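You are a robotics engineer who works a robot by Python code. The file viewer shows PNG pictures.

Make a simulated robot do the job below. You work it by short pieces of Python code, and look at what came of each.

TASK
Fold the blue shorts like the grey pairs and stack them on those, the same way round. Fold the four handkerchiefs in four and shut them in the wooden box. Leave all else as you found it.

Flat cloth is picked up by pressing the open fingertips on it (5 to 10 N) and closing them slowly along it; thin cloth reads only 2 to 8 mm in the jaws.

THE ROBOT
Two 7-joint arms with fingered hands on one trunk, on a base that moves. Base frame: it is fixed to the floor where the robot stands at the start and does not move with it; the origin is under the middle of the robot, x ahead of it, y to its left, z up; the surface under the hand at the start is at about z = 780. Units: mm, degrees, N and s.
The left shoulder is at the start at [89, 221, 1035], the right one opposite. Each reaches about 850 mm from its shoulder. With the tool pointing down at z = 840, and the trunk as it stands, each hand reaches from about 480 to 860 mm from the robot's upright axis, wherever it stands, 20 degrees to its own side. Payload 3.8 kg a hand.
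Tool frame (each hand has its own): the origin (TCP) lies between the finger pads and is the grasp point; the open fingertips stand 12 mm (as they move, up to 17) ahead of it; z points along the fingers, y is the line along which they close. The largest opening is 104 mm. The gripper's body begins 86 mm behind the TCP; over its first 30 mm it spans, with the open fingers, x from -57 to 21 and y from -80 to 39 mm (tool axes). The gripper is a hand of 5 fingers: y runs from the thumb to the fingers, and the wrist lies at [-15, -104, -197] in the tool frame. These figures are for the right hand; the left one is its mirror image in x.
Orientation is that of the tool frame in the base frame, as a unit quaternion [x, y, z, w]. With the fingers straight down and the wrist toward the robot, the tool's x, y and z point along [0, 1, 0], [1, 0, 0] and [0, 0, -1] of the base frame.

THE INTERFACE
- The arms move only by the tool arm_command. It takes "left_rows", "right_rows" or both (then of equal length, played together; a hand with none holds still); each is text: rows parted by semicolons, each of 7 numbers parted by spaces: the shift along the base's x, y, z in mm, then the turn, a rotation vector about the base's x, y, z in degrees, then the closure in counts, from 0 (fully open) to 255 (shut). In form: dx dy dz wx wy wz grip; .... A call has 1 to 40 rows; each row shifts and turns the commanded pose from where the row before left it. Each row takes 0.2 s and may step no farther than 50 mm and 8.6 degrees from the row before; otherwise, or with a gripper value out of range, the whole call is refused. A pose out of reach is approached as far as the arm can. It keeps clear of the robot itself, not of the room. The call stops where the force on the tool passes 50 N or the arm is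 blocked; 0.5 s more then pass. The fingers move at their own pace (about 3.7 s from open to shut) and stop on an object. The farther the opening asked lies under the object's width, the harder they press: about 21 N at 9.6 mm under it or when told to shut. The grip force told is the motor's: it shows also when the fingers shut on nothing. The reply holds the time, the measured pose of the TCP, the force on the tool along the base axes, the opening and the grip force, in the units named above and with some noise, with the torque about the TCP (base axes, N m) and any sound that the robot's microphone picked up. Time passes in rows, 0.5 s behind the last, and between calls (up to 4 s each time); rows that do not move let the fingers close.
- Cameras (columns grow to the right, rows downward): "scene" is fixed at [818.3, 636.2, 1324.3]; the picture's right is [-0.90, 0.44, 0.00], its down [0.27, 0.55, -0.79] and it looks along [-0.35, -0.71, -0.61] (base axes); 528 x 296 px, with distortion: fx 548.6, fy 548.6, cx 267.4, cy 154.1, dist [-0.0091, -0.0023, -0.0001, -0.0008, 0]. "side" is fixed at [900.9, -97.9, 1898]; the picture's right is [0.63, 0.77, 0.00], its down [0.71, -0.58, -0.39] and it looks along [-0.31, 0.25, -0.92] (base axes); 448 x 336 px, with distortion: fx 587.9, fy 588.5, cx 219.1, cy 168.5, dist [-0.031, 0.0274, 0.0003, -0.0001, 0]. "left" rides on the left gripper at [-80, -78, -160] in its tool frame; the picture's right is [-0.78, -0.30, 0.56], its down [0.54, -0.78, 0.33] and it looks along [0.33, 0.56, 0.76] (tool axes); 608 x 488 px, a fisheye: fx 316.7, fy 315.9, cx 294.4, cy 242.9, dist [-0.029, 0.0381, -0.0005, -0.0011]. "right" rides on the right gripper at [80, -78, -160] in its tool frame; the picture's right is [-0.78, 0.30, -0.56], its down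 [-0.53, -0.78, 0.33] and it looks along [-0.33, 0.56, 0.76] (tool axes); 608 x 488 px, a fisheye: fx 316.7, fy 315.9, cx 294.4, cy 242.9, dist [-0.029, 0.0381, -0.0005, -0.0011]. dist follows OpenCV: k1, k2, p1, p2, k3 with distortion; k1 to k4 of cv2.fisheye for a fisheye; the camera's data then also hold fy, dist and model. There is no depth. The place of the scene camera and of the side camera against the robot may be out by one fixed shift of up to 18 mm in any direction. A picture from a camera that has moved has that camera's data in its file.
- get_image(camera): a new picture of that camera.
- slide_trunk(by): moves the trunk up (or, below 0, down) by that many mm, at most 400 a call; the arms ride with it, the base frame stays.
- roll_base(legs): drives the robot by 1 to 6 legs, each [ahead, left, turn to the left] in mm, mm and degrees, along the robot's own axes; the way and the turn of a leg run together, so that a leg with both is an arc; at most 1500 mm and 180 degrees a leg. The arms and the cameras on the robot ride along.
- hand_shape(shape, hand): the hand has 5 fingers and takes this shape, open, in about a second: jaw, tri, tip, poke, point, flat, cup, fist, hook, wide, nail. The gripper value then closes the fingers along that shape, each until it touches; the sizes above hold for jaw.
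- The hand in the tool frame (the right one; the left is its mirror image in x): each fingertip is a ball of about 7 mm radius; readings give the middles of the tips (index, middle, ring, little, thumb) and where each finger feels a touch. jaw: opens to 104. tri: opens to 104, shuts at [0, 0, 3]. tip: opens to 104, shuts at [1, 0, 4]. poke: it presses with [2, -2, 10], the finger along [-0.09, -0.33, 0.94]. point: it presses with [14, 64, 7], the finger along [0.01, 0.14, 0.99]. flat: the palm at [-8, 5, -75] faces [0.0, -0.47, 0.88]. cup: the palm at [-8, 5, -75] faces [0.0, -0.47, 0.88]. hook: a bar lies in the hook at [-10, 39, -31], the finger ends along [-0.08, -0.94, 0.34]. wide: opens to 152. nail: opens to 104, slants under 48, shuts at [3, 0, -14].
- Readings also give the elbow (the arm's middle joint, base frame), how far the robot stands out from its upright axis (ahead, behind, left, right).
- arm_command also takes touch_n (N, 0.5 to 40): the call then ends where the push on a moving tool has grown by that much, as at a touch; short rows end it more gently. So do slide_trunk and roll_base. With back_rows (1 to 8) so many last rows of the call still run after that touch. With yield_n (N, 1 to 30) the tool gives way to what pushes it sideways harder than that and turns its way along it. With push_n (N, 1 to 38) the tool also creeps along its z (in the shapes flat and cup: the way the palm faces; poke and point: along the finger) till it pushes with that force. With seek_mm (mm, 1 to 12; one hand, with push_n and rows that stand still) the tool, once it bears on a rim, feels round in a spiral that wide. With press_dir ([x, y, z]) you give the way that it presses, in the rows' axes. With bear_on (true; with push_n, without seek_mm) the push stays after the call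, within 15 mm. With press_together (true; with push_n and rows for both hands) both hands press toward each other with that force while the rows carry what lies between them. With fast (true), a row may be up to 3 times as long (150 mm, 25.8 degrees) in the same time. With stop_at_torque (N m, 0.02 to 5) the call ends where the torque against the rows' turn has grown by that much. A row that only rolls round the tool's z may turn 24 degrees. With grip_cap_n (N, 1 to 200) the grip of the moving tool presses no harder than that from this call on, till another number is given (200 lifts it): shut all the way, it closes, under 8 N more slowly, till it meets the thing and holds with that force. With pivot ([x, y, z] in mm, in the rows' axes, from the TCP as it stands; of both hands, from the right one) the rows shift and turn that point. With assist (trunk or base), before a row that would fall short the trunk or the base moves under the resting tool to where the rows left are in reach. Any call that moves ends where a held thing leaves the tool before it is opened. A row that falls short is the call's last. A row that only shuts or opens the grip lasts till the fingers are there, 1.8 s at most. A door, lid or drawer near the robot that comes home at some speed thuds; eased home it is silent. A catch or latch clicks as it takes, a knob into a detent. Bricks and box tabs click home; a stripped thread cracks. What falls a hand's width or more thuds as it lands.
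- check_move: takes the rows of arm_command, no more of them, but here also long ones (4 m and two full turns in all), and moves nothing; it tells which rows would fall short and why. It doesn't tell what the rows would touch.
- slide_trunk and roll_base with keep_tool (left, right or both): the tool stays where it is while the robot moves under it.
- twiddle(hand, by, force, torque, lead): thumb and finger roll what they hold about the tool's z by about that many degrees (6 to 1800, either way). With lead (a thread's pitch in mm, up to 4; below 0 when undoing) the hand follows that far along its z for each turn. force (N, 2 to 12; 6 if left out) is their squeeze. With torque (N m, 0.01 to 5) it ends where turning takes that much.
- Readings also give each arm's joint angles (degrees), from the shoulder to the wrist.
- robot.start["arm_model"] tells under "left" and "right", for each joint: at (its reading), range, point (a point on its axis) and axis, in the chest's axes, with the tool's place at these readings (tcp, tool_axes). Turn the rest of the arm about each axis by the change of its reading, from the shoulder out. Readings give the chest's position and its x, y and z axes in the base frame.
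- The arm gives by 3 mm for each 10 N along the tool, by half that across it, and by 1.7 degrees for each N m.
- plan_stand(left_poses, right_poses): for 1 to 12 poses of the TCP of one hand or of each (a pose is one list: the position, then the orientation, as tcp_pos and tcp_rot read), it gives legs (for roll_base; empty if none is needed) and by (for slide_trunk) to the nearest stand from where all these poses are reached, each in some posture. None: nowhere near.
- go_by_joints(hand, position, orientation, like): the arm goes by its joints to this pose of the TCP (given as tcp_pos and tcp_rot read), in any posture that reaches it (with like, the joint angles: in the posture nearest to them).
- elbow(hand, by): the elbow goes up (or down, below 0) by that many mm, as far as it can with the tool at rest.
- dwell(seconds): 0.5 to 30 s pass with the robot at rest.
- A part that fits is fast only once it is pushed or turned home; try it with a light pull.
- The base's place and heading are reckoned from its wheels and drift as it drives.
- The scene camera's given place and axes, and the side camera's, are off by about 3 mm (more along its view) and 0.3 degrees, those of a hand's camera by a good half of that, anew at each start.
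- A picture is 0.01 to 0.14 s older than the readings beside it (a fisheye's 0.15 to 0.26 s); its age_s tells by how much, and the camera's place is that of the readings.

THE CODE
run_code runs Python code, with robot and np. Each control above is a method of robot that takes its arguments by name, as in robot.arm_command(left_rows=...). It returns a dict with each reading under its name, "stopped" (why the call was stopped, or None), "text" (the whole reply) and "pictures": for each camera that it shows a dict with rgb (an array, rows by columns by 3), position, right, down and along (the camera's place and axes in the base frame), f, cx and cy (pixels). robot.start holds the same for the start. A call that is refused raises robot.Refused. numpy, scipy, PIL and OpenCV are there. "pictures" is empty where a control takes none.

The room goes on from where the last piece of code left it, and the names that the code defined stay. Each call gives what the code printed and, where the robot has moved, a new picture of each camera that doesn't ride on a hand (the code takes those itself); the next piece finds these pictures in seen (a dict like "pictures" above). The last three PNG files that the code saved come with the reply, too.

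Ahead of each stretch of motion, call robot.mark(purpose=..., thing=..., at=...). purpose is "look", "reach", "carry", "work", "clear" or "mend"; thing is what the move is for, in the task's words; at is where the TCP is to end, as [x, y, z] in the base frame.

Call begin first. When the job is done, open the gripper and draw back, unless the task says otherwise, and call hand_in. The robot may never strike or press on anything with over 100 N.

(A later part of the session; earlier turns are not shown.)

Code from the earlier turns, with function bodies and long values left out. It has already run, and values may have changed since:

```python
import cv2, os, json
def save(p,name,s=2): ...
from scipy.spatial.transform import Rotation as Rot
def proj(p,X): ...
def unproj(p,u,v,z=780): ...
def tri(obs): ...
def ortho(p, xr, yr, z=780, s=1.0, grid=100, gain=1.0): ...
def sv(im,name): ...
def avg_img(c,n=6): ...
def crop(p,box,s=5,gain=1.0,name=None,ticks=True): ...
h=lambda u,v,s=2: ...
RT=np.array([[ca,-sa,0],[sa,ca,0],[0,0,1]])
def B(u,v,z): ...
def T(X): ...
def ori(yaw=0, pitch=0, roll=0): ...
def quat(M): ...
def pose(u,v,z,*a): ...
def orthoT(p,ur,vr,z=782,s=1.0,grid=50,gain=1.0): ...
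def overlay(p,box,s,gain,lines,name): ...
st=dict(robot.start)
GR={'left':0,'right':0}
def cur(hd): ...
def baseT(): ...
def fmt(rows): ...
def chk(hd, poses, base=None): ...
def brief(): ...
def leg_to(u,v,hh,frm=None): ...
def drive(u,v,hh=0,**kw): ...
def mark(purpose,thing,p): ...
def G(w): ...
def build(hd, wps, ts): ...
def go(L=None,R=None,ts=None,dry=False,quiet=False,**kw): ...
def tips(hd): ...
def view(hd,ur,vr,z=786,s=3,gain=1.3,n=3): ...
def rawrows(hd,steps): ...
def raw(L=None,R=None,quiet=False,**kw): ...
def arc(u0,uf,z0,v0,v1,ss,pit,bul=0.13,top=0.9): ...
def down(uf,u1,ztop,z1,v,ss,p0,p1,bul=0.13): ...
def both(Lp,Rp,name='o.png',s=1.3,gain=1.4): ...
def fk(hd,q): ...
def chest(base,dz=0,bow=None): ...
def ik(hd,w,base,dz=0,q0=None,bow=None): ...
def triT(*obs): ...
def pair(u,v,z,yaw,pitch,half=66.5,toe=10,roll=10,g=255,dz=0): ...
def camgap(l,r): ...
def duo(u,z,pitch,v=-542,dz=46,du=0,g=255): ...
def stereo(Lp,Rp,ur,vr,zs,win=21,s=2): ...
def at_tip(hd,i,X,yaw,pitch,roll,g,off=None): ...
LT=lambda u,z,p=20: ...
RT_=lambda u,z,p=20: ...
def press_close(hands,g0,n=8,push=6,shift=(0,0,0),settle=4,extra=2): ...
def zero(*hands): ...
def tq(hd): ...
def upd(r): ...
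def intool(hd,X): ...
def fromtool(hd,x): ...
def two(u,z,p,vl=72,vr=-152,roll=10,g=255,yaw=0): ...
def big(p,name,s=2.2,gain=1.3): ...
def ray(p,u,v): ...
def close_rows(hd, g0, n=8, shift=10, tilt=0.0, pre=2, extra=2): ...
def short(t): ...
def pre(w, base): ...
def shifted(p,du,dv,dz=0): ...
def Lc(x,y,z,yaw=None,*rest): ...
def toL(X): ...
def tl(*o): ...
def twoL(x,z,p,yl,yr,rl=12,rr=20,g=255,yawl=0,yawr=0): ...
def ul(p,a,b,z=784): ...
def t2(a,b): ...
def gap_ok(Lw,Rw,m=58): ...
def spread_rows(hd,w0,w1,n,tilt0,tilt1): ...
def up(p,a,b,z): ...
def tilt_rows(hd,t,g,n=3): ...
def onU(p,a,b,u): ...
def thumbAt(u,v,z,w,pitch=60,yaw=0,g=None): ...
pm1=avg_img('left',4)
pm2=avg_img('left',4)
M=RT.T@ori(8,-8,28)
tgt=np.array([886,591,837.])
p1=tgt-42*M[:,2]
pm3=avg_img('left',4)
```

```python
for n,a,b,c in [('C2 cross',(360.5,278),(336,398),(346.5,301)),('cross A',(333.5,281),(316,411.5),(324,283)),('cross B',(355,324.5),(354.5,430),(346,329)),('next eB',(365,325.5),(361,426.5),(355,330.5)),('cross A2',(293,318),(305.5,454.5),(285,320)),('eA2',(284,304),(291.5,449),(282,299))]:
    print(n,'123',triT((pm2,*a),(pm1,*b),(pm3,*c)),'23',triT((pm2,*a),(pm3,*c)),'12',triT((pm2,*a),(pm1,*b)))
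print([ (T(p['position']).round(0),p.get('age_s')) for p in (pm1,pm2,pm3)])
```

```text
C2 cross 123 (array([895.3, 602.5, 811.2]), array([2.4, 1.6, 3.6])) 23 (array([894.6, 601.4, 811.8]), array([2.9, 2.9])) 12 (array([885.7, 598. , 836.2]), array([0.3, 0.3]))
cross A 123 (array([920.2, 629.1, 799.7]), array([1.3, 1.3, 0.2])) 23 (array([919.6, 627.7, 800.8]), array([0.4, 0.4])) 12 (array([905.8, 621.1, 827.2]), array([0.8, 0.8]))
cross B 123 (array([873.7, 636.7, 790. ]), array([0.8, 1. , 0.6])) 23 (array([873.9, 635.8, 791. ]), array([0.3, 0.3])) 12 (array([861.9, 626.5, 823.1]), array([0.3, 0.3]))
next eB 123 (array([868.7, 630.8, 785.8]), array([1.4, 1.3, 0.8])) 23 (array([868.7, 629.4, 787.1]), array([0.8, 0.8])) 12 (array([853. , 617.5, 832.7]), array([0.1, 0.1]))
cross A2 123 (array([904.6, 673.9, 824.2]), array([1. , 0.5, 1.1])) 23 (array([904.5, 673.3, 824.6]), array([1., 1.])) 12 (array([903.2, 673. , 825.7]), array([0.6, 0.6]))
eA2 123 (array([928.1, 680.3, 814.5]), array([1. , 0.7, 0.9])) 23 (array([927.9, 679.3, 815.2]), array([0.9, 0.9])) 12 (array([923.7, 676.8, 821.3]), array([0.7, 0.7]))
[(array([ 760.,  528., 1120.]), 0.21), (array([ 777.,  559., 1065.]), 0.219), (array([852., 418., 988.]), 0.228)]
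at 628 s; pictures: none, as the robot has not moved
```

```python
im=crop(pm3,(305,255,370,345),11,1.8,None)
for z in (785,795,805,815,825):
    for (a,b),col in [((360.5,278),(255,0,0)),((356,256.5),(0,0,255)),((384,277),(255,255,0))]:
        X=unproj(pm2,a,b,z); q=np.ravel(proj(pm3,X))
        c=(int((q[0]-305+.5)*11),int((q[1]-255+.5)*11)); cv2.circle(im,c,4,col,-1); cv2.putText(im,str(z),(c[0]+5,c[1]),0,0.4,col,1)
sv(im,'a.png')
for z in (785,795,805,815): print(z,[T(unproj(pm2,a,b,z)).round(0) for a,b in [(396,248),(360.5,278),(384,277),(356,256.5),(391,281),(422,295)]])
```

```text
785 [array([910., 561., 785.]), array([911., 607., 785.]), array([895., 588., 785.]), array([932., 598., 785.]), array([887., 585., 785.]), array([857., 570., 785.])]
795 [array([905., 561., 795.]), array([906., 605., 795.]), array([891., 587., 795.]), array([927., 596., 795.]), array([883., 584., 795.]), array([854., 570., 795.])]
805 [array([901., 561., 805.]), array([901., 604., 805.]), array([887., 586., 805.]), array([921., 595., 805.]), array([879., 583., 805.]), array([851., 569., 805.])]
815 [array([896., 561., 815.]), array([896., 602., 815.]), array([882., 585., 815.]), array([916., 594., 815.]), array([875., 582., 815.]), array([848., 569., 815.])]
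at 628 s; pictures: a.png
```

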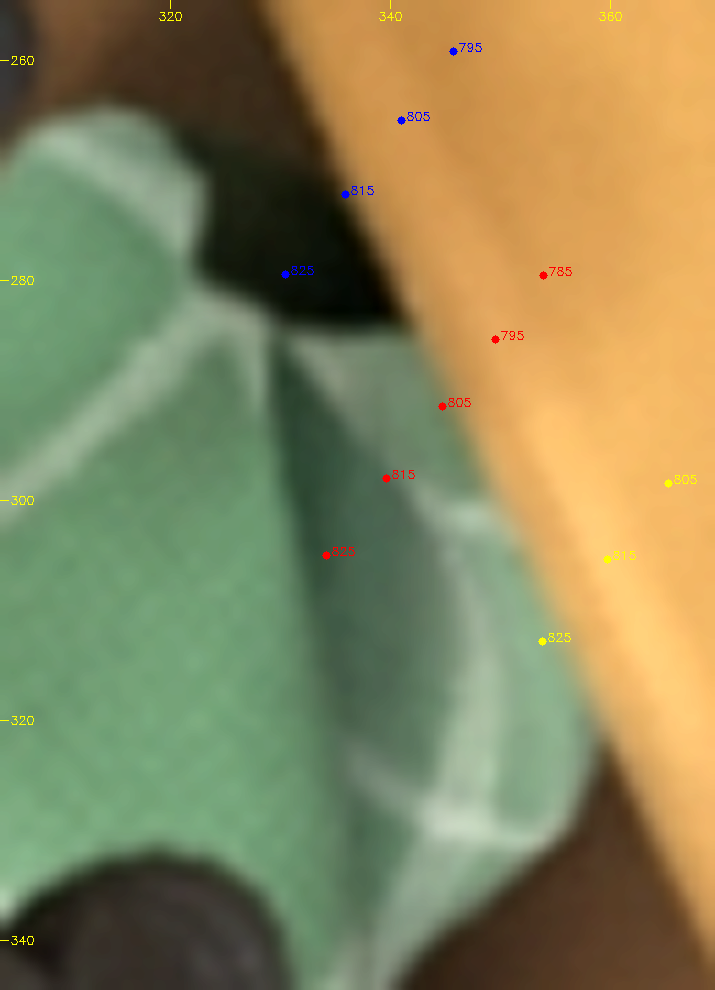

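```python
mark('reach','mint handkerchief',(904,605,797))
go(L=[(902,598,850,3,-3,14,G(34)),(904,604,828,0,0,6,G(28))],ts=[3,6])
pm4=avg_img('left',4); crop(pm4,(250,190,450,400),5,1.6,'a.png'); print(tips('left').round(0),T(pm4['position']))
im=orthoT(pm4,(840,980),(540,680),798,6,grid=20,gain=1.6)
for t in tips('left'): cv2.circle(im,(int((680-t[1])*6),int((980-t[0])*6)),42,(255,0,0),1)
sv(im,'b.png')
```

```text
t630.0 base[217.  387.6 -31.3] l: p[904.4 603.9 828.5] F[ 0.6 -0.4  0.3] w28.6 gf0.1 | r: p[ 475.  -156.1  957.3] F[-0.2  0.5  0.3] w35.9 gf0.1  
[[925. 599. 824.]
 [925. 615. 827.]
 [926. 631. 832.]
 [927. 645. 845.]
 [886. 604. 827.]] [824.5 506.5 978.6]
at 630 s; pictures: scene, side, a.png, b.png
```

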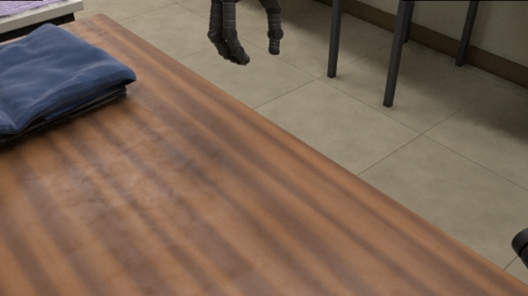

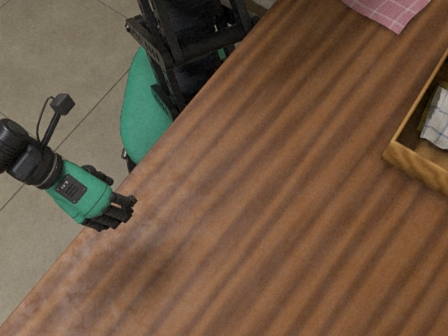

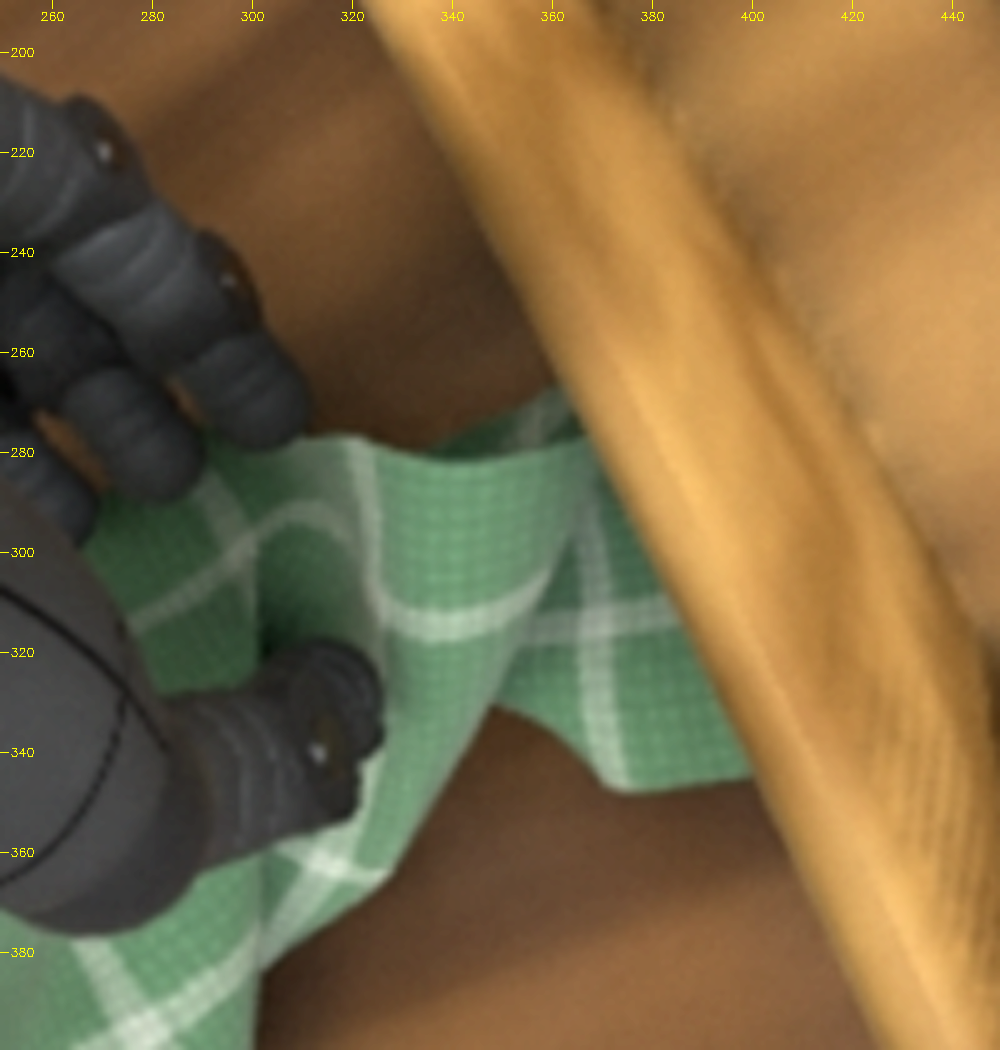

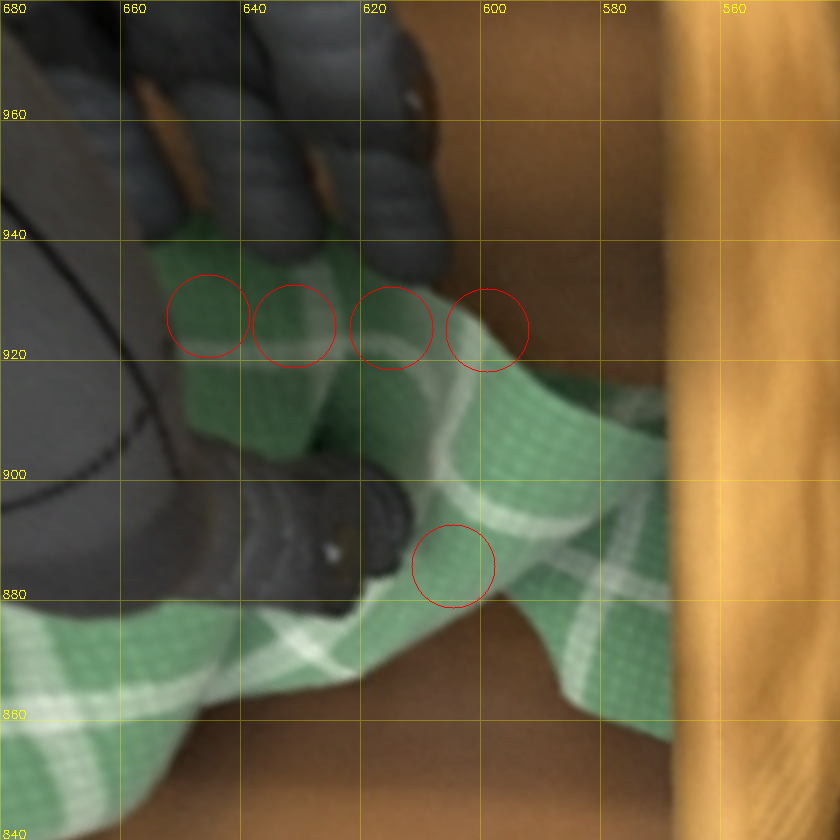

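```python
for n,a,b,c in [('C2 cross',(360.5,278),(336,398),(325.5,310)),('eA',(356,256.5),(322,387.5),(321,277)),('eB',(384,277),(350.5,386.5),(359,305)),('cross A',(333.5,281),(316,411.5),(299,298)),('cross B',(355,324.5),(354.5,430),(314,363)),('C1 cross',(391,281),(358.5,384),(368.5,315))]:
    print(n,'124',triT((pm2,*a),(pm1,*b),(pm4,*c)),'24',triT((pm2,*a),(pm4,*c)))
print('34',triT((pm3,345,301),(pm4,325.5,310)))
```

```text
C2 cross 124 (array([901.2, 604.9, 802.2]), array([1.4, 1.5, 0.5])) 24 (array([900.8, 603.6, 804.1]), array([0.6, 0.6]))
eA 124 (array([920.2, 596.7, 806.4]), array([1.8, 3.1, 1.6])) 24 (array([919.7, 594.5, 809. ]), array([0.6, 0.6]))
eB 124 (array([898.2, 590.4, 779.4]), array([2. , 2.6, 1.6])) 24 (array([897.3, 588.3, 782.8]), array([1.2, 1.2]))
cross A 124 (array([929.2, 633.8, 783.3]), array([1.6, 2. , 1.2])) 24 (array([928. , 631.4, 786.3]), array([0.8, 0.8]))
cross B 124 (array([874.6, 637.4, 787.6]), array([0.8, 1.2, 0.7])) 24 (array([874.5, 636.2, 789.3]), array([0.3, 0.3]))
C1 cross 124 (array([888.5, 585.9, 781.3]), array([0.8, 1.1, 0.4])) 24 (array([888.2, 585.1, 782.9]), array([0.1, 0.1]))
34 (array([891.9, 593.7, 819.8]), array([1.4, 1.4]))
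at 630 s; pictures: none, as the robot has not moved
```

```python
go(L=(905,611,802,-3,0,3,G(22)),ts=[5],quiet=True); zero('left')
raw(L=[(0,0,0,G(22))]*5,push_n=7,press_dir=[0,0,-1]); print(tq('left'),tips('left').round(0))
pm5=avg_img('left',3); crop(pm5,(250,190,450,400),5,1.6,'a.png')
```

```text
t633.3 base[217.  387.6 -31.3] l: p[905.2 610.8 793.6] F[0.4 0.3 7.5] w21.9 gf0.1 | r: p[ 474.2 -156.7  957.1] F[0.  0.4 0.5] w35.9 gf0.0  
Fz=-7.5 Fy=-0.0 bears at y=3 x=4 touch=None [[922. 604. 789.]
 [923. 622. 790.]
 [925. 636. 795.]
 [928. 651. 808.]
 [887. 612. 791.]]
at 633 s; pictures: scene, side, a.png
```

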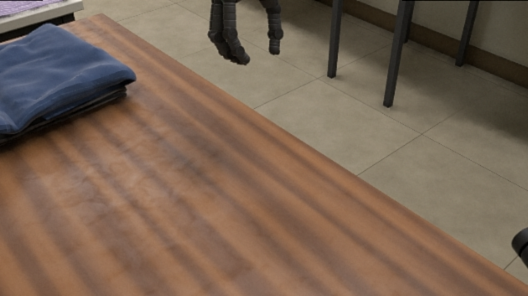

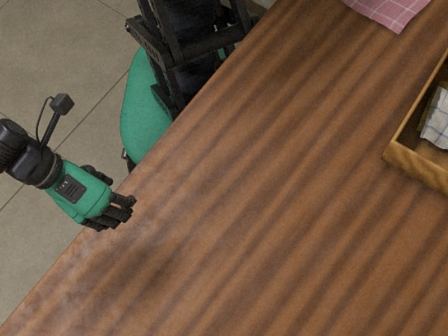

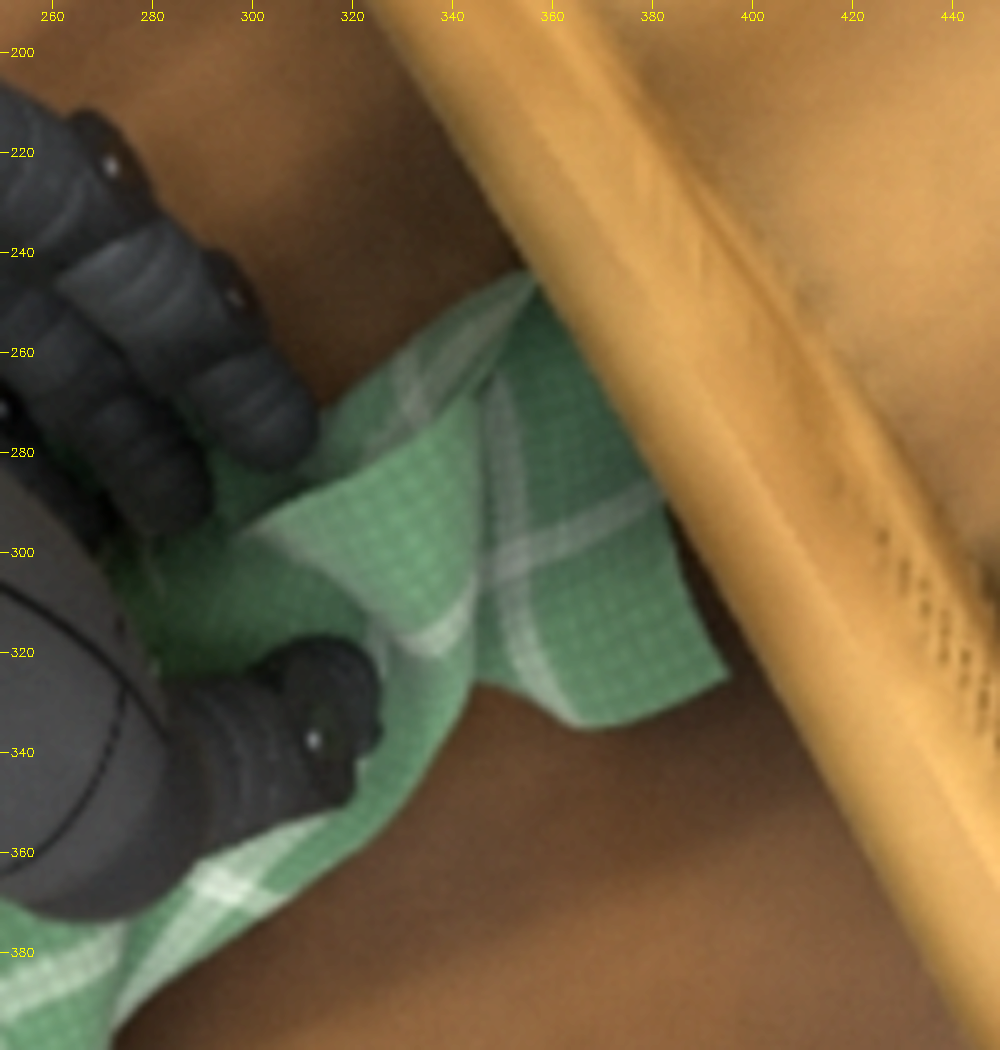

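```python
p,M=cur('left'); y=M[:,1].copy(); y[2]=0; y/=np.linalg.norm(y); ax=np.cross(y,[0,0,1.])
rows=[list(RT@np.array([0,0,2.2]))+list(RT@ax*6)+[G(22)]]*2
for g in np.linspace(G(22),255,7)[1:]: rows.append(list(RT@(-y*11/6+np.array([0,0,-0.4])))+[0,0,0,g])
rows+=[[0,0,0,0,0,0,255]]*2
upd(robot.arm_command(left_rows=fmt(rows),push_n=4,press_dir=[0,0,-1])); GR['left']=255; brief()
pm5=avg_img('left',3); crop(pm5,(250,190,450,400),5,1.6,'a.png')
mark('carry','mint handkerchief',(870,640,900))
go(L=[(890,618,830,-3,8,0,255),(865,640,900,-10,4,0,255)],ts=[4,9])
pm5=avg_img('left',3); big(pm5,'b.png',1.7,1.4)
```

```text
t635.8 base[217.  387.6 -31.3] l: p[894.2 609.2 792. ] F[1.8 1.2 5.5] w4.1 gf20.8 | r: p[ 474.5 -156.5  957.3] F[-0.1  0.3  0.5] w35.9 gf0.1  
t638.1 base[217.  387.6 -31.3] l: p[864.8 640.4 896.7] F[ 0.4  0.3 -0.1] w3.8 gf20.3 | r: p[ 475.  -156.2  957.3] F[0.  0.5 0.3] w35.9 gf0.0
at 639 s; pictures: scene, side, a.png, b.png
```

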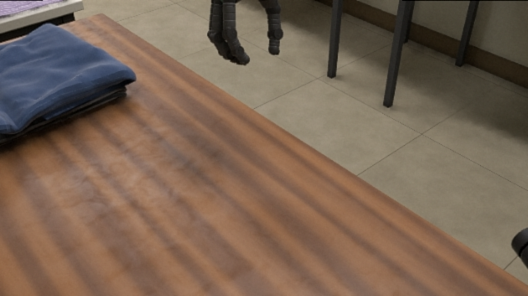

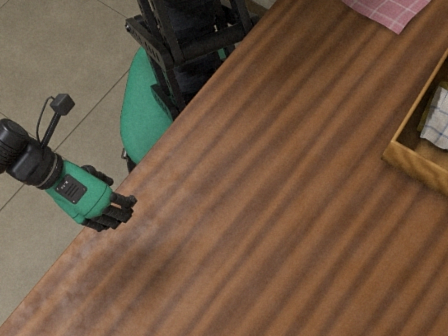

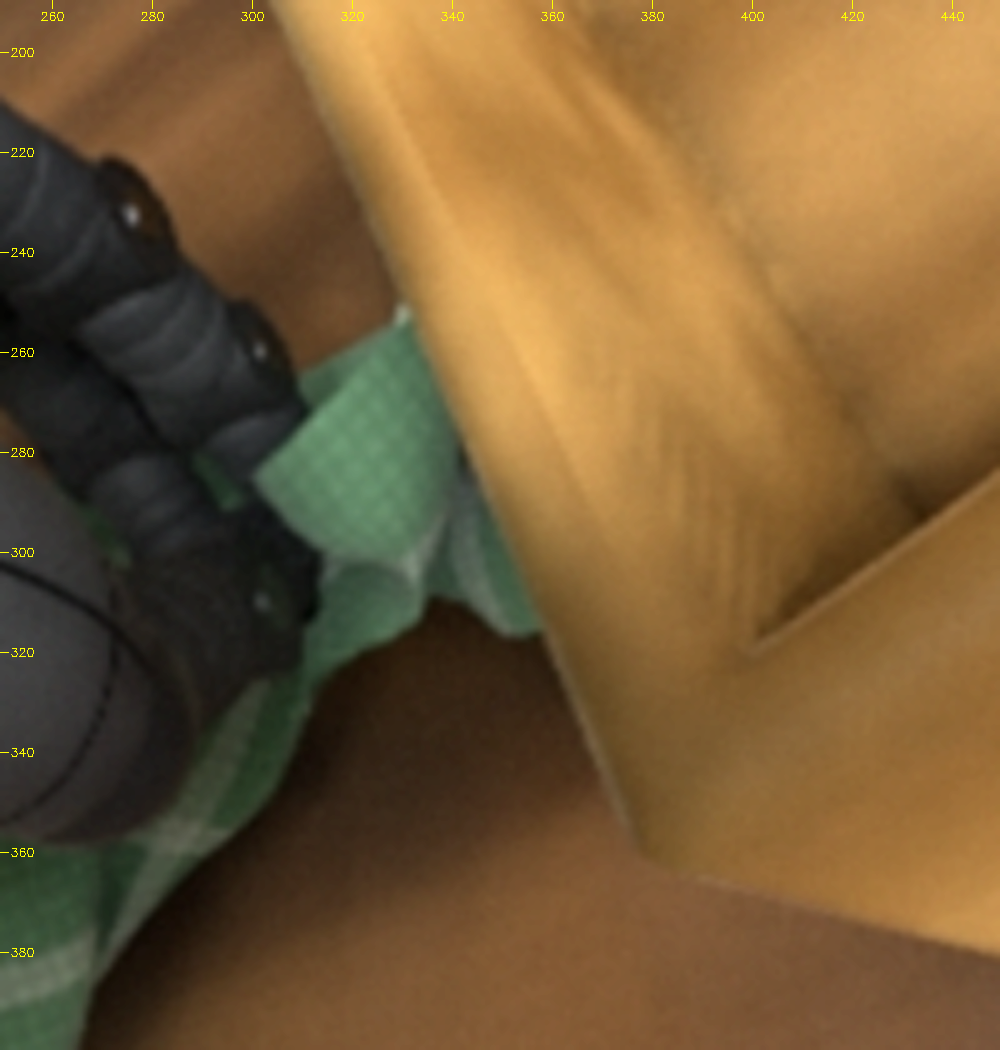

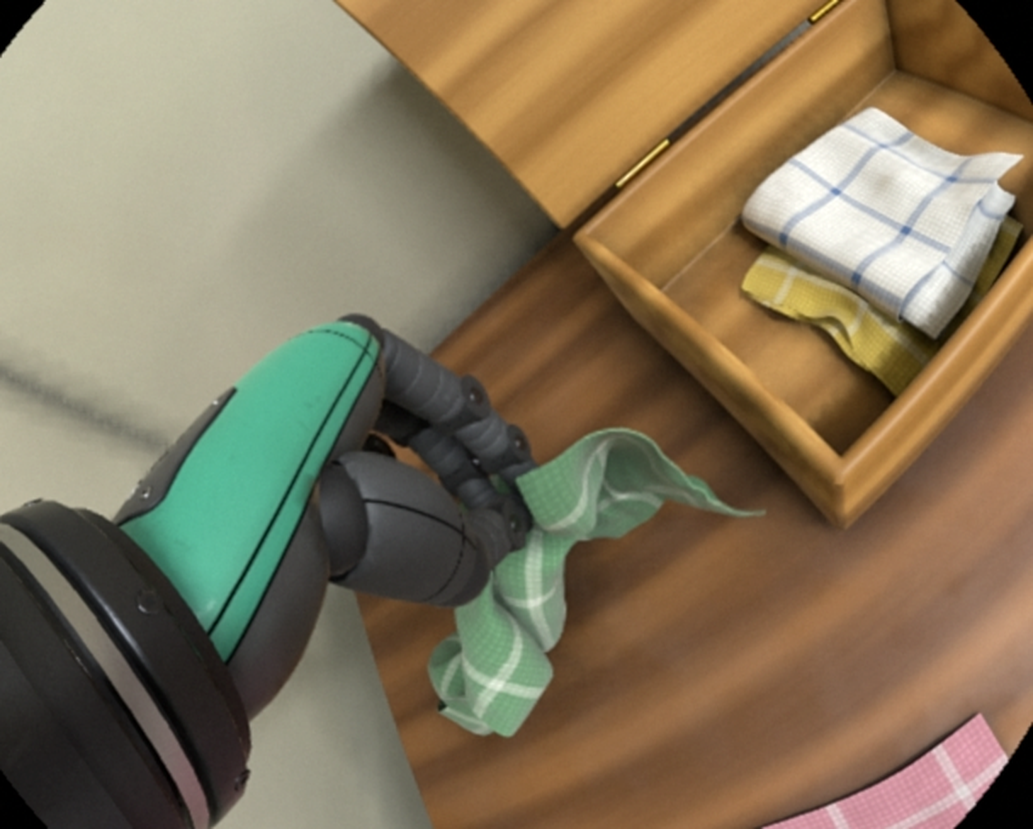

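```python
base=(-9,350,0)
wl=pre((545,430,1165,-25,0,0,255),base); wr=pre((520,215,965,5,0,62,G(45)),base); print(np.round(wl),np.round(wr))
mark('carry','mint handkerchief',wl)
Lw=[(820,650,1010,-15,0,0,255),(745,580,1150,-25,0,0,255),(715,380,1165,-42,0,0,255),wl]
p0=cur('right')[0]; r0=(*p0,-10,0,25,G(36))
Rw=[r0,r0,(*(0.5*(p0+np.array(wr[:3]))),-18,0,45,G(40)),wr]
go(L=Lw,R=Rw,ts=[6,13,20,28],dry=True); print(camgap(wl,wr))
print(Rot.from_matrix(ori(-10,0,25)@cur('right')[1].T).magnitude()*57.3)
```

```text
[ 732.  168. 1165.  -56.    0.    0.  255.] [599.  -3. 965. -26.   0.  62. 145.]
left max step 33.4 2.4
right max step 18.8 3.1
every row is in reach
357.175286871961
0.5309328673940067
at 639 s; pictures: scene, side
```

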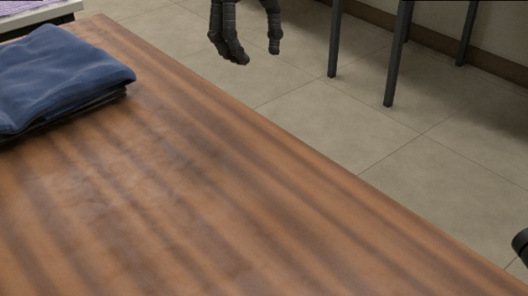

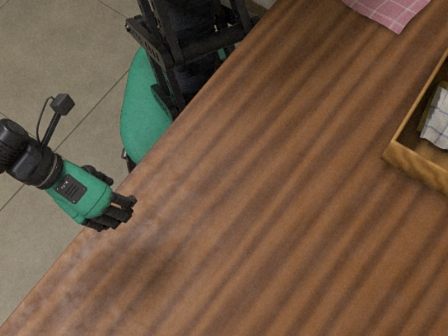

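```python
go(L=Lw,R=Rw,ts=[6,13,20,28])
pa=avg_img('left',2)
drive(*base)
pr=avg_img('right',4); big(pr,'b.png',1.8,1.3)
pl=avg_img('left',4); big(pl,'c.png',1.7,1.3)
ps=avg_img('side',4); big(ps,'a.png',2.2,1.1); print(T(st['left_elbow']),T(st['right_elbow']))
```

```text
t645.9 base[217.  387.6 -31.3] l: p[ 731.5  167.5 1164.4] F[ 0.4 -0.   0.1] w0.0 gf20.3 | r: p[598.7  -3.4 964.4] F[0.1 0.3 0.4] w43.2 gf0.0  
t649.7 base[ -8.2 348.4   0.6] l: p[ 549.1  428.3 1163.1] F[0.6 0.  0.1] w0.0 gf20.8 | r: p[523.7 213.1 963.3] F[-0.1  0.1  0.4] w43.2 gf0.0  
[ 228.5  714.6 1308.2] [ 139.6 -115.1  990.9]
at 654 s; pictures: scene, side, b.png, c.png, a.png
```

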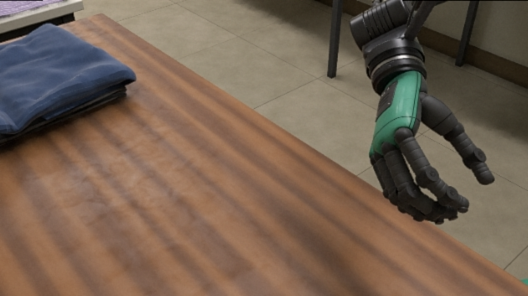

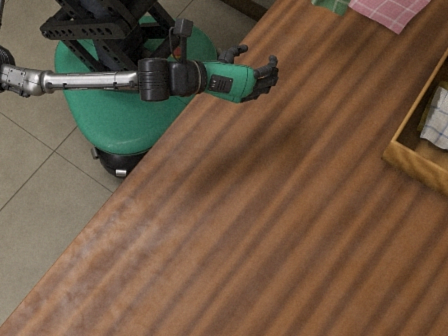

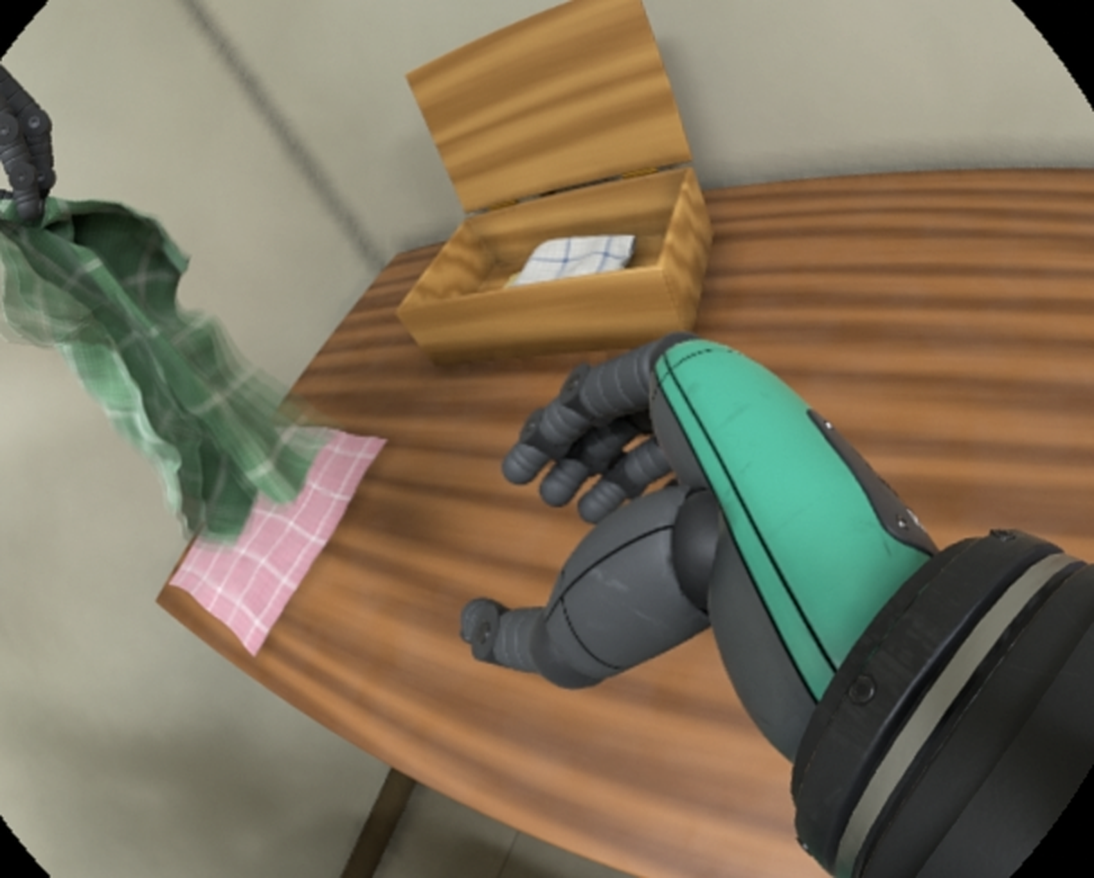

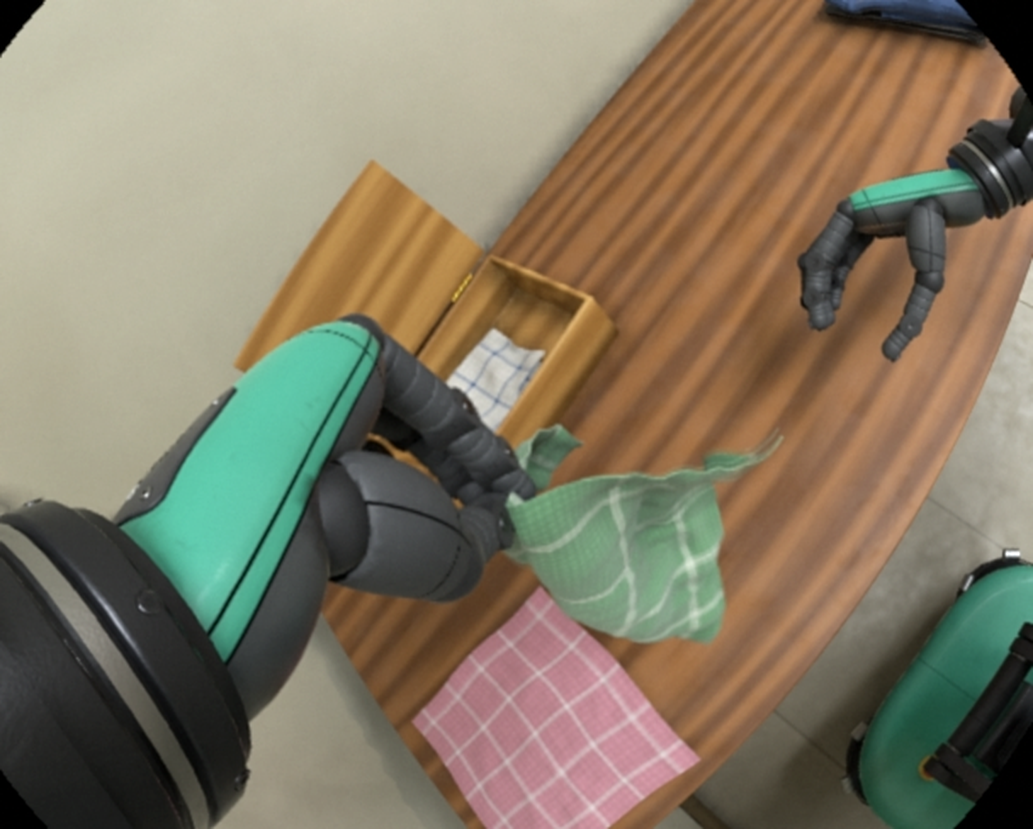

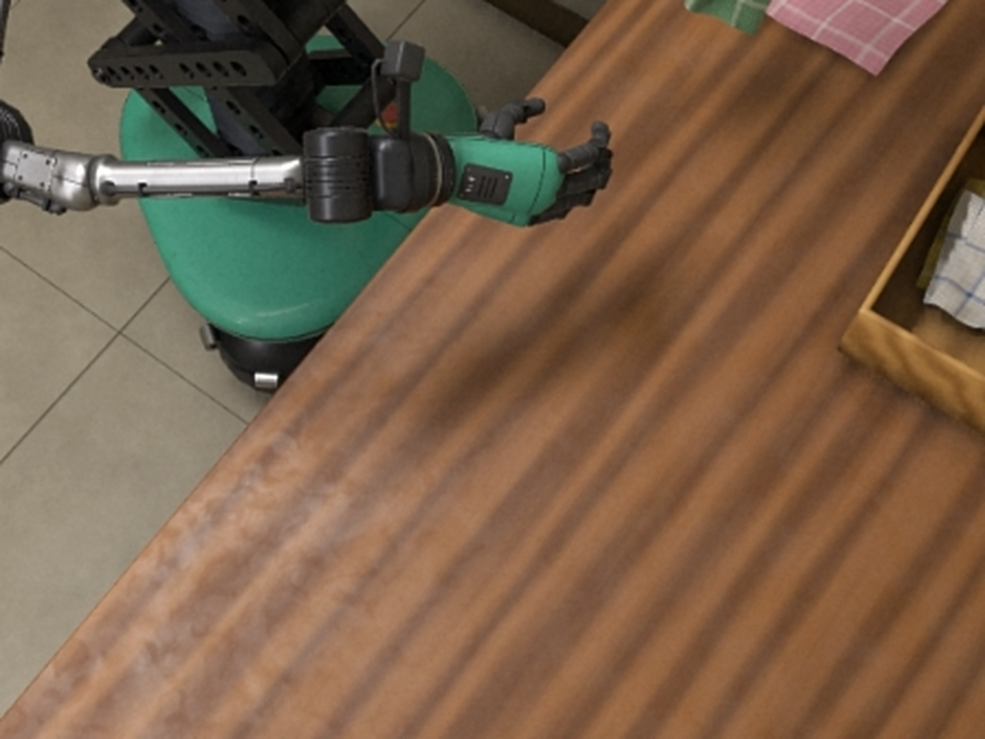

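```python
pr=avg_img('right',4); crop(pr,(0,80,220,330),4.4,1.5,'b.png')
pl=avg_img('left',4); crop(pl,(270,220,490,400),4.6,1.4,'c.png')
ps=avg_img('side',4); crop(ps,(280,0,380,50),8,1.2,'a.png'); print(T(pr['position']),T(pl['position']))
```

```text
[ 454.8  102.1 1110.5] [ 442.4  388.3 1325.5]
at 654 s; pictures: b.png, c.png, a.png
```

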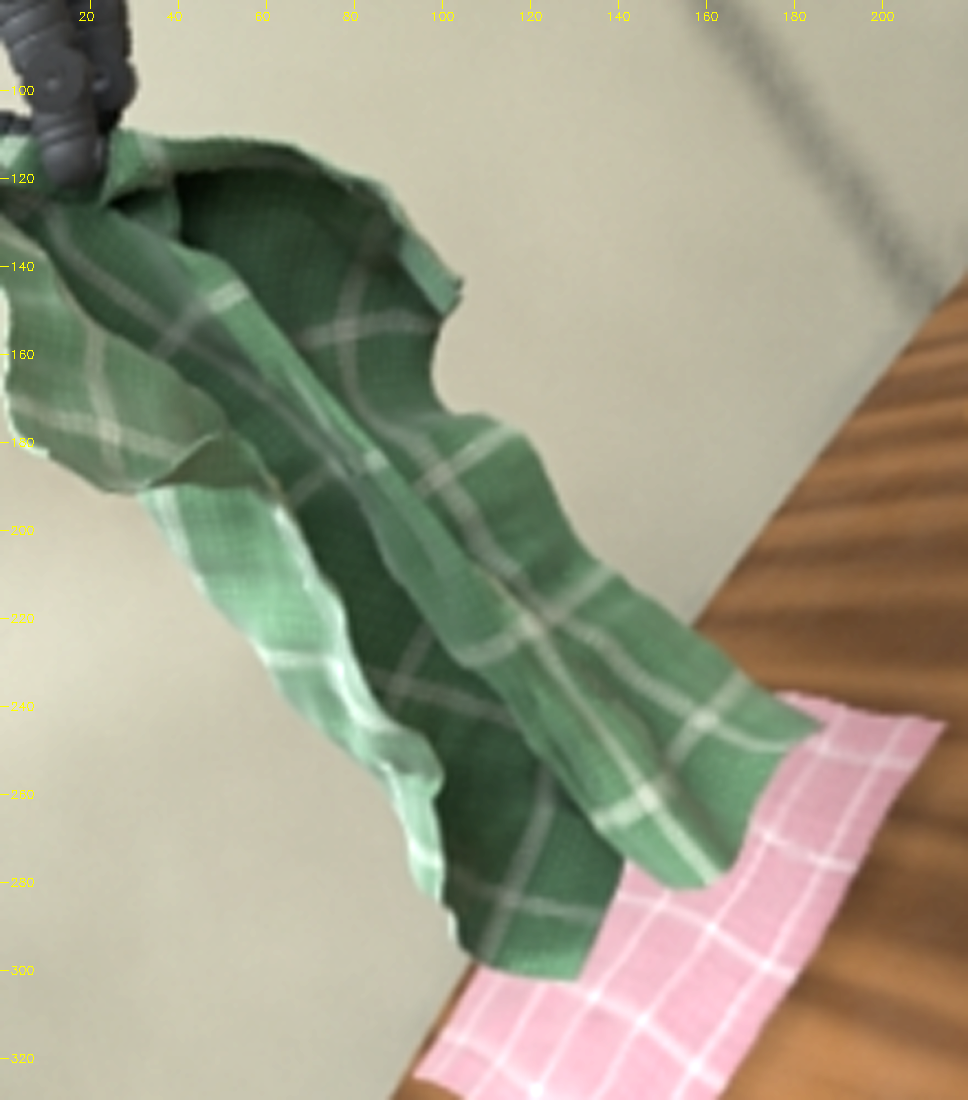

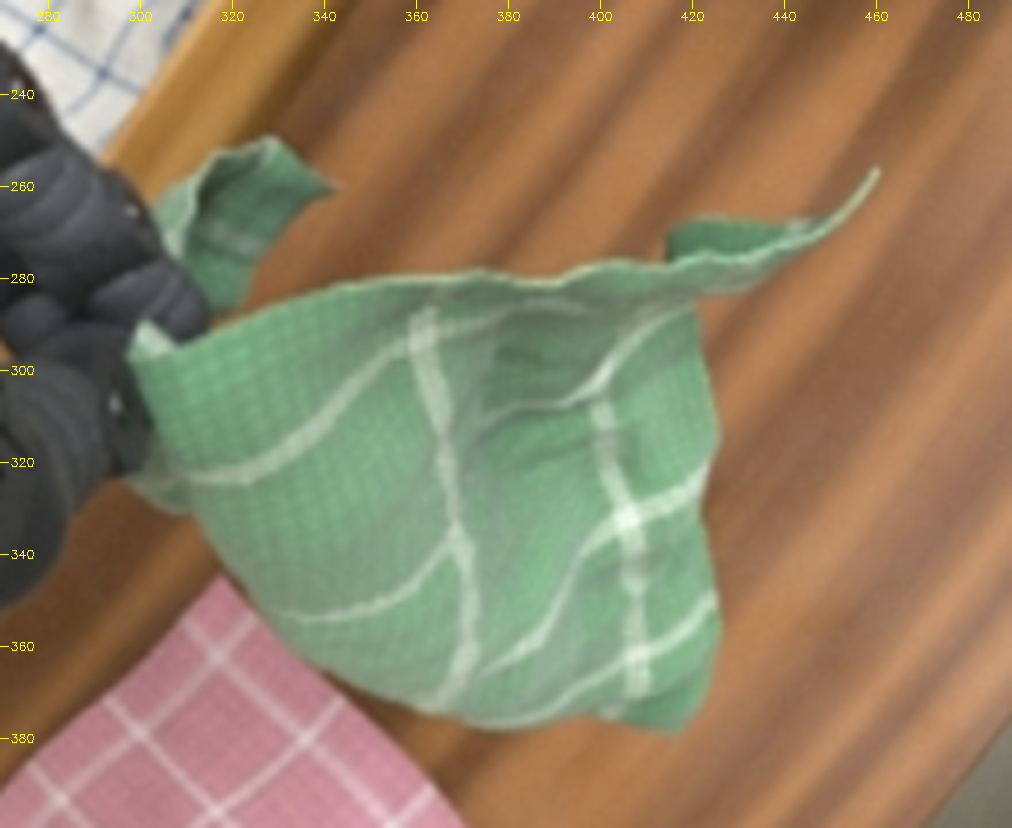

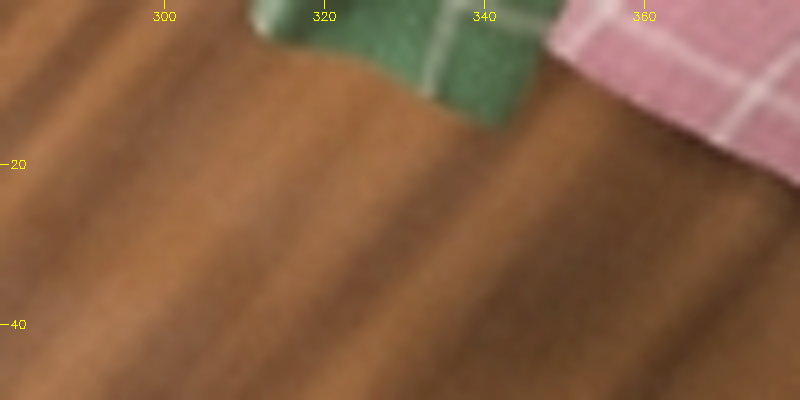

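```python
crop(pr,(0,120,90,230),10,1.6,'b.png'); crop(pl,(350,240,470,340),8,1.5,'c.png')
print('C1 tip',triT((pl,460,256),(pr,48,178)),triT((pl,460,256),(pr,62,190)))
print('far top corner',triT((pl,343,261),(pr,104,144)))
print('near bottom corner',triT((pl,417,379),(pr,131,302)), triT((pl,408,361),(pr,115,284)))
print('far bottom corner',triT((pr,186,246),(shifted(ps,-6,-24),342,15.5)))
def epi(p,q,a,b,zs):
    return [(z,np.ravel(proj(q,unproj(p,a,b,z))).round(0),T(unproj(p,a,b,z)).round(0)) for z in zs]
for r in epi(pl,pr,460,256,(1060,1080,1100,1120)): print(r)
for r in epi(pl,pr,400,304,(1060,1080,1100,1120)): print(r)
```

```text
C1 tip (array([ 505.4,  337.6, 1099.2]), array([7.5, 7.5])) (array([ 507.4,  335.2, 1086.2]), array([6.3, 6.3]))
far top corner (array([ 588.4,  393.5, 1082.6]), array([0.6, 0.6]))
near bottom corner (array([496. , 458.3, 925.1]), array([4.9, 4.9])) (array([506.2, 442.8, 963.8]), array([2.2, 2.2]))
far bottom corner (array([594.5, 419.8, 920.1]), array([2.9, 2.9]))
(1060, array([ 84., 222.]), array([ 508.,  331., 1060.]))
(1080, array([ 59., 209.]), array([ 503.,  336., 1080.]))
(1100, array([ 35., 196.]), array([ 498.,  340., 1100.]))
(1120, array([ 10., 182.]), array([ 493.,  344., 1120.]))
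(1060, array([ 78., 207.]), array([ 528.,  395., 1060.]))
(1080, array([ 59., 197.]), array([ 522.,  394., 1080.]))
(1100, array([ 39., 187.]), array([ 515.,  394., 1100.]))
(1120, array([ 18., 176.]), array([ 509.,  393., 1120.]))
at 654 s; pictures: b.png, c.png
```

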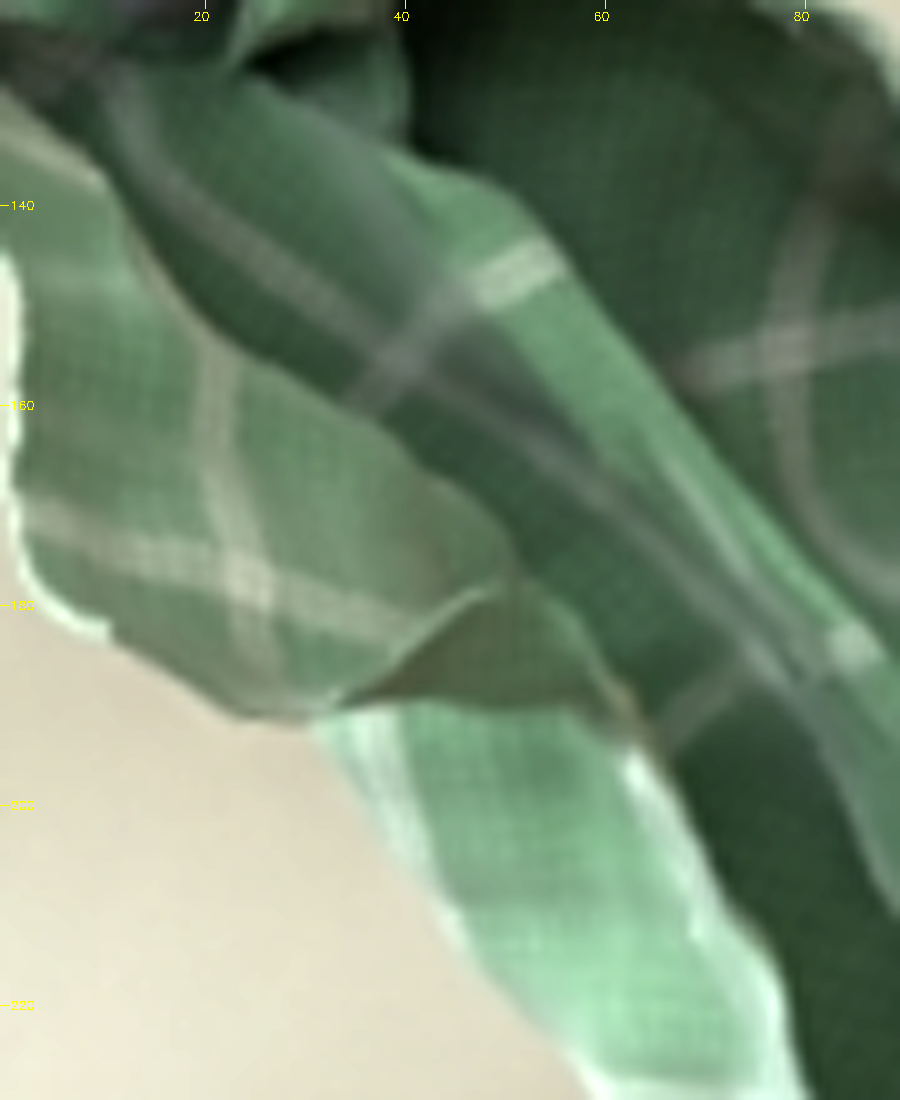

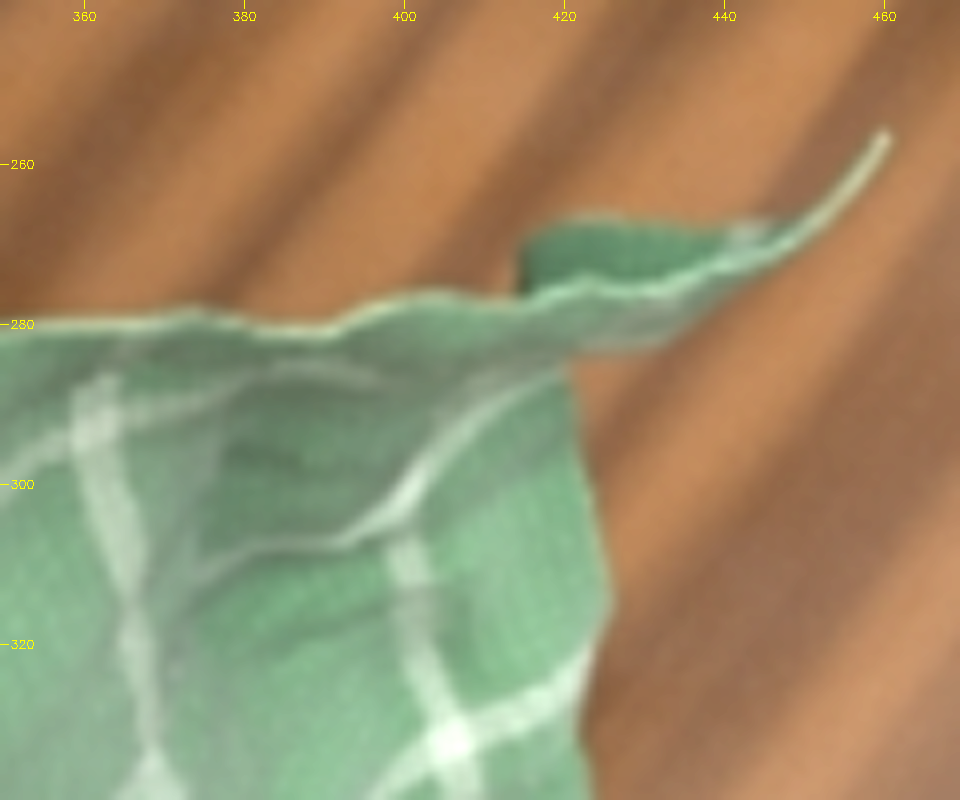

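```python
def rayT(p,a,b):
    o=T(np.array(p['position'],float)); best=None
    for dz in (-100,100):
        X=unproj(p,a,b,o[2]+dz); d=np.array(X,float)-np.array(p['position'],float)
        if d@np.array(p['along'])>0: best=T(d)
    return o,best/np.linalg.norm(best)
for n,(a,b) in dict(tip=(10,183),topstripe=(0.5,171),cross=(24,177),sidestripe=(27,191),side2=(48,178),s=(41,183),top2=(0.5,150)).items():
    o,d=rayT(pr,a,b)
    print(n,[( (o+d*t).round(0).tolist(),np.ravel(proj(pl,B(*(o+d*t)))).round(0).tolist()) for t in (245,260,275,290)])
```

```text
tip [([492.0, 344.0, 1119.0], [461.0, 257.0]), ([494.0, 359.0, 1120.0], [446.0, 273.0]), ([497.0, 374.0, 1120.0], [431.0, 290.0]), ([499.0, 389.0, 1121.0], [415.0, 306.0])]
topstripe [([493.0, 343.0, 1130.0], [459.0, 250.0]), ([495.0, 358.0, 1131.0], [443.0, 267.0]), ([498.0, 373.0, 1132.0], [427.0, 284.0]), ([500.0, 388.0, 1134.0], [410.0, 301.0])]
cross [([502.0, 343.0, 1115.0], [451.0, 250.0]), ([505.0, 357.0, 1115.0], [436.0, 265.0]), ([508.0, 372.0, 1115.0], [421.0, 281.0]), ([511.0, 387.0, 1115.0], [405.0, 296.0])]
sidestripe [([497.0, 344.0, 1106.0], [458.0, 258.0]), ([499.0, 358.0, 1106.0], [444.0, 274.0]), ([502.0, 373.0, 1106.0], [429.0, 289.0]), ([504.0, 388.0, 1105.0], [414.0, 305.0])]
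side2 [([513.0, 340.0, 1101.0], [443.0, 245.0]), ([517.0, 354.0, 1101.0], [428.0, 259.0]), ([521.0, 369.0, 1100.0], [414.0, 273.0]), ([524.0, 384.0, 1099.0], [399.0, 286.0])]
s [([508.0, 341.0, 1102.0], [448.0, 250.0]), ([511.0, 356.0, 1102.0], [434.0, 264.0]), ([514.0, 371.0, 1101.0], [419.0, 279.0]), ([517.0, 385.0, 1101.0], [404.0, 293.0])]
top2 [([502.0, 341.0, 1140.0], [448.0, 234.0]), ([505.0, 355.0, 1142.0], [431.0, 250.0]), ([508.0, 370.0, 1144.0], [413.0, 267.0]), ([511.0, 385.0, 1146.0], [395.0, 283.0])]
at 654 s; pictures: none, as the robot has not moved
```

```python
tgt=np.array([509,373,1120.]); o=(-30,3,55); M=RT.T@ori(*o); p1=tgt-50*M[:,2]
wl=(*cur('left')[0],-24,0,0,255)
print(p1.round(0),camgap(wl,(*p1,*o,0)),camgap(wl,(*tgt,*o,0)))
mark('reach','mint handkerchief',tgt)
go(R=[(*p1,*o,G(46)),(*tgt,*o,G(46))],ts=[9,13],dry=True)
go(R=(*p1,*o,G(46)),ts=[10])
pr2=avg_img('right',4); crop(pr2,(130,160,400,400),3.7,1.5,'b.png')
pl2=avg_img('left',4); crop(pl2,(330,140,600,400),3.6,1.4,'c.png'); print(tips('right').round(0))
```

```text
[ 487.  338. 1149.] 111.4714545258374 85.815270353579
right max step 42.6 4.0
every row is in reach
t656.2 base[ -8.7 348.2   0.5] l: p[ 546.9  427.4 1164.1] F[ 0.4  0.1 -0.1] w0.0 gf20.8 | r: p[ 484.8  338.2 1149. ] F[-0.4  0.2  0.3] w45.9 gf0.1  
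[[ 514.  329. 1153.]
 [ 510.  320. 1139.]
 [ 505.  309. 1129.]
 [ 498.  291. 1123.]
 [ 460.  356. 1145.]]
at 657 s; pictures: scene, side, b.png, c.png
```

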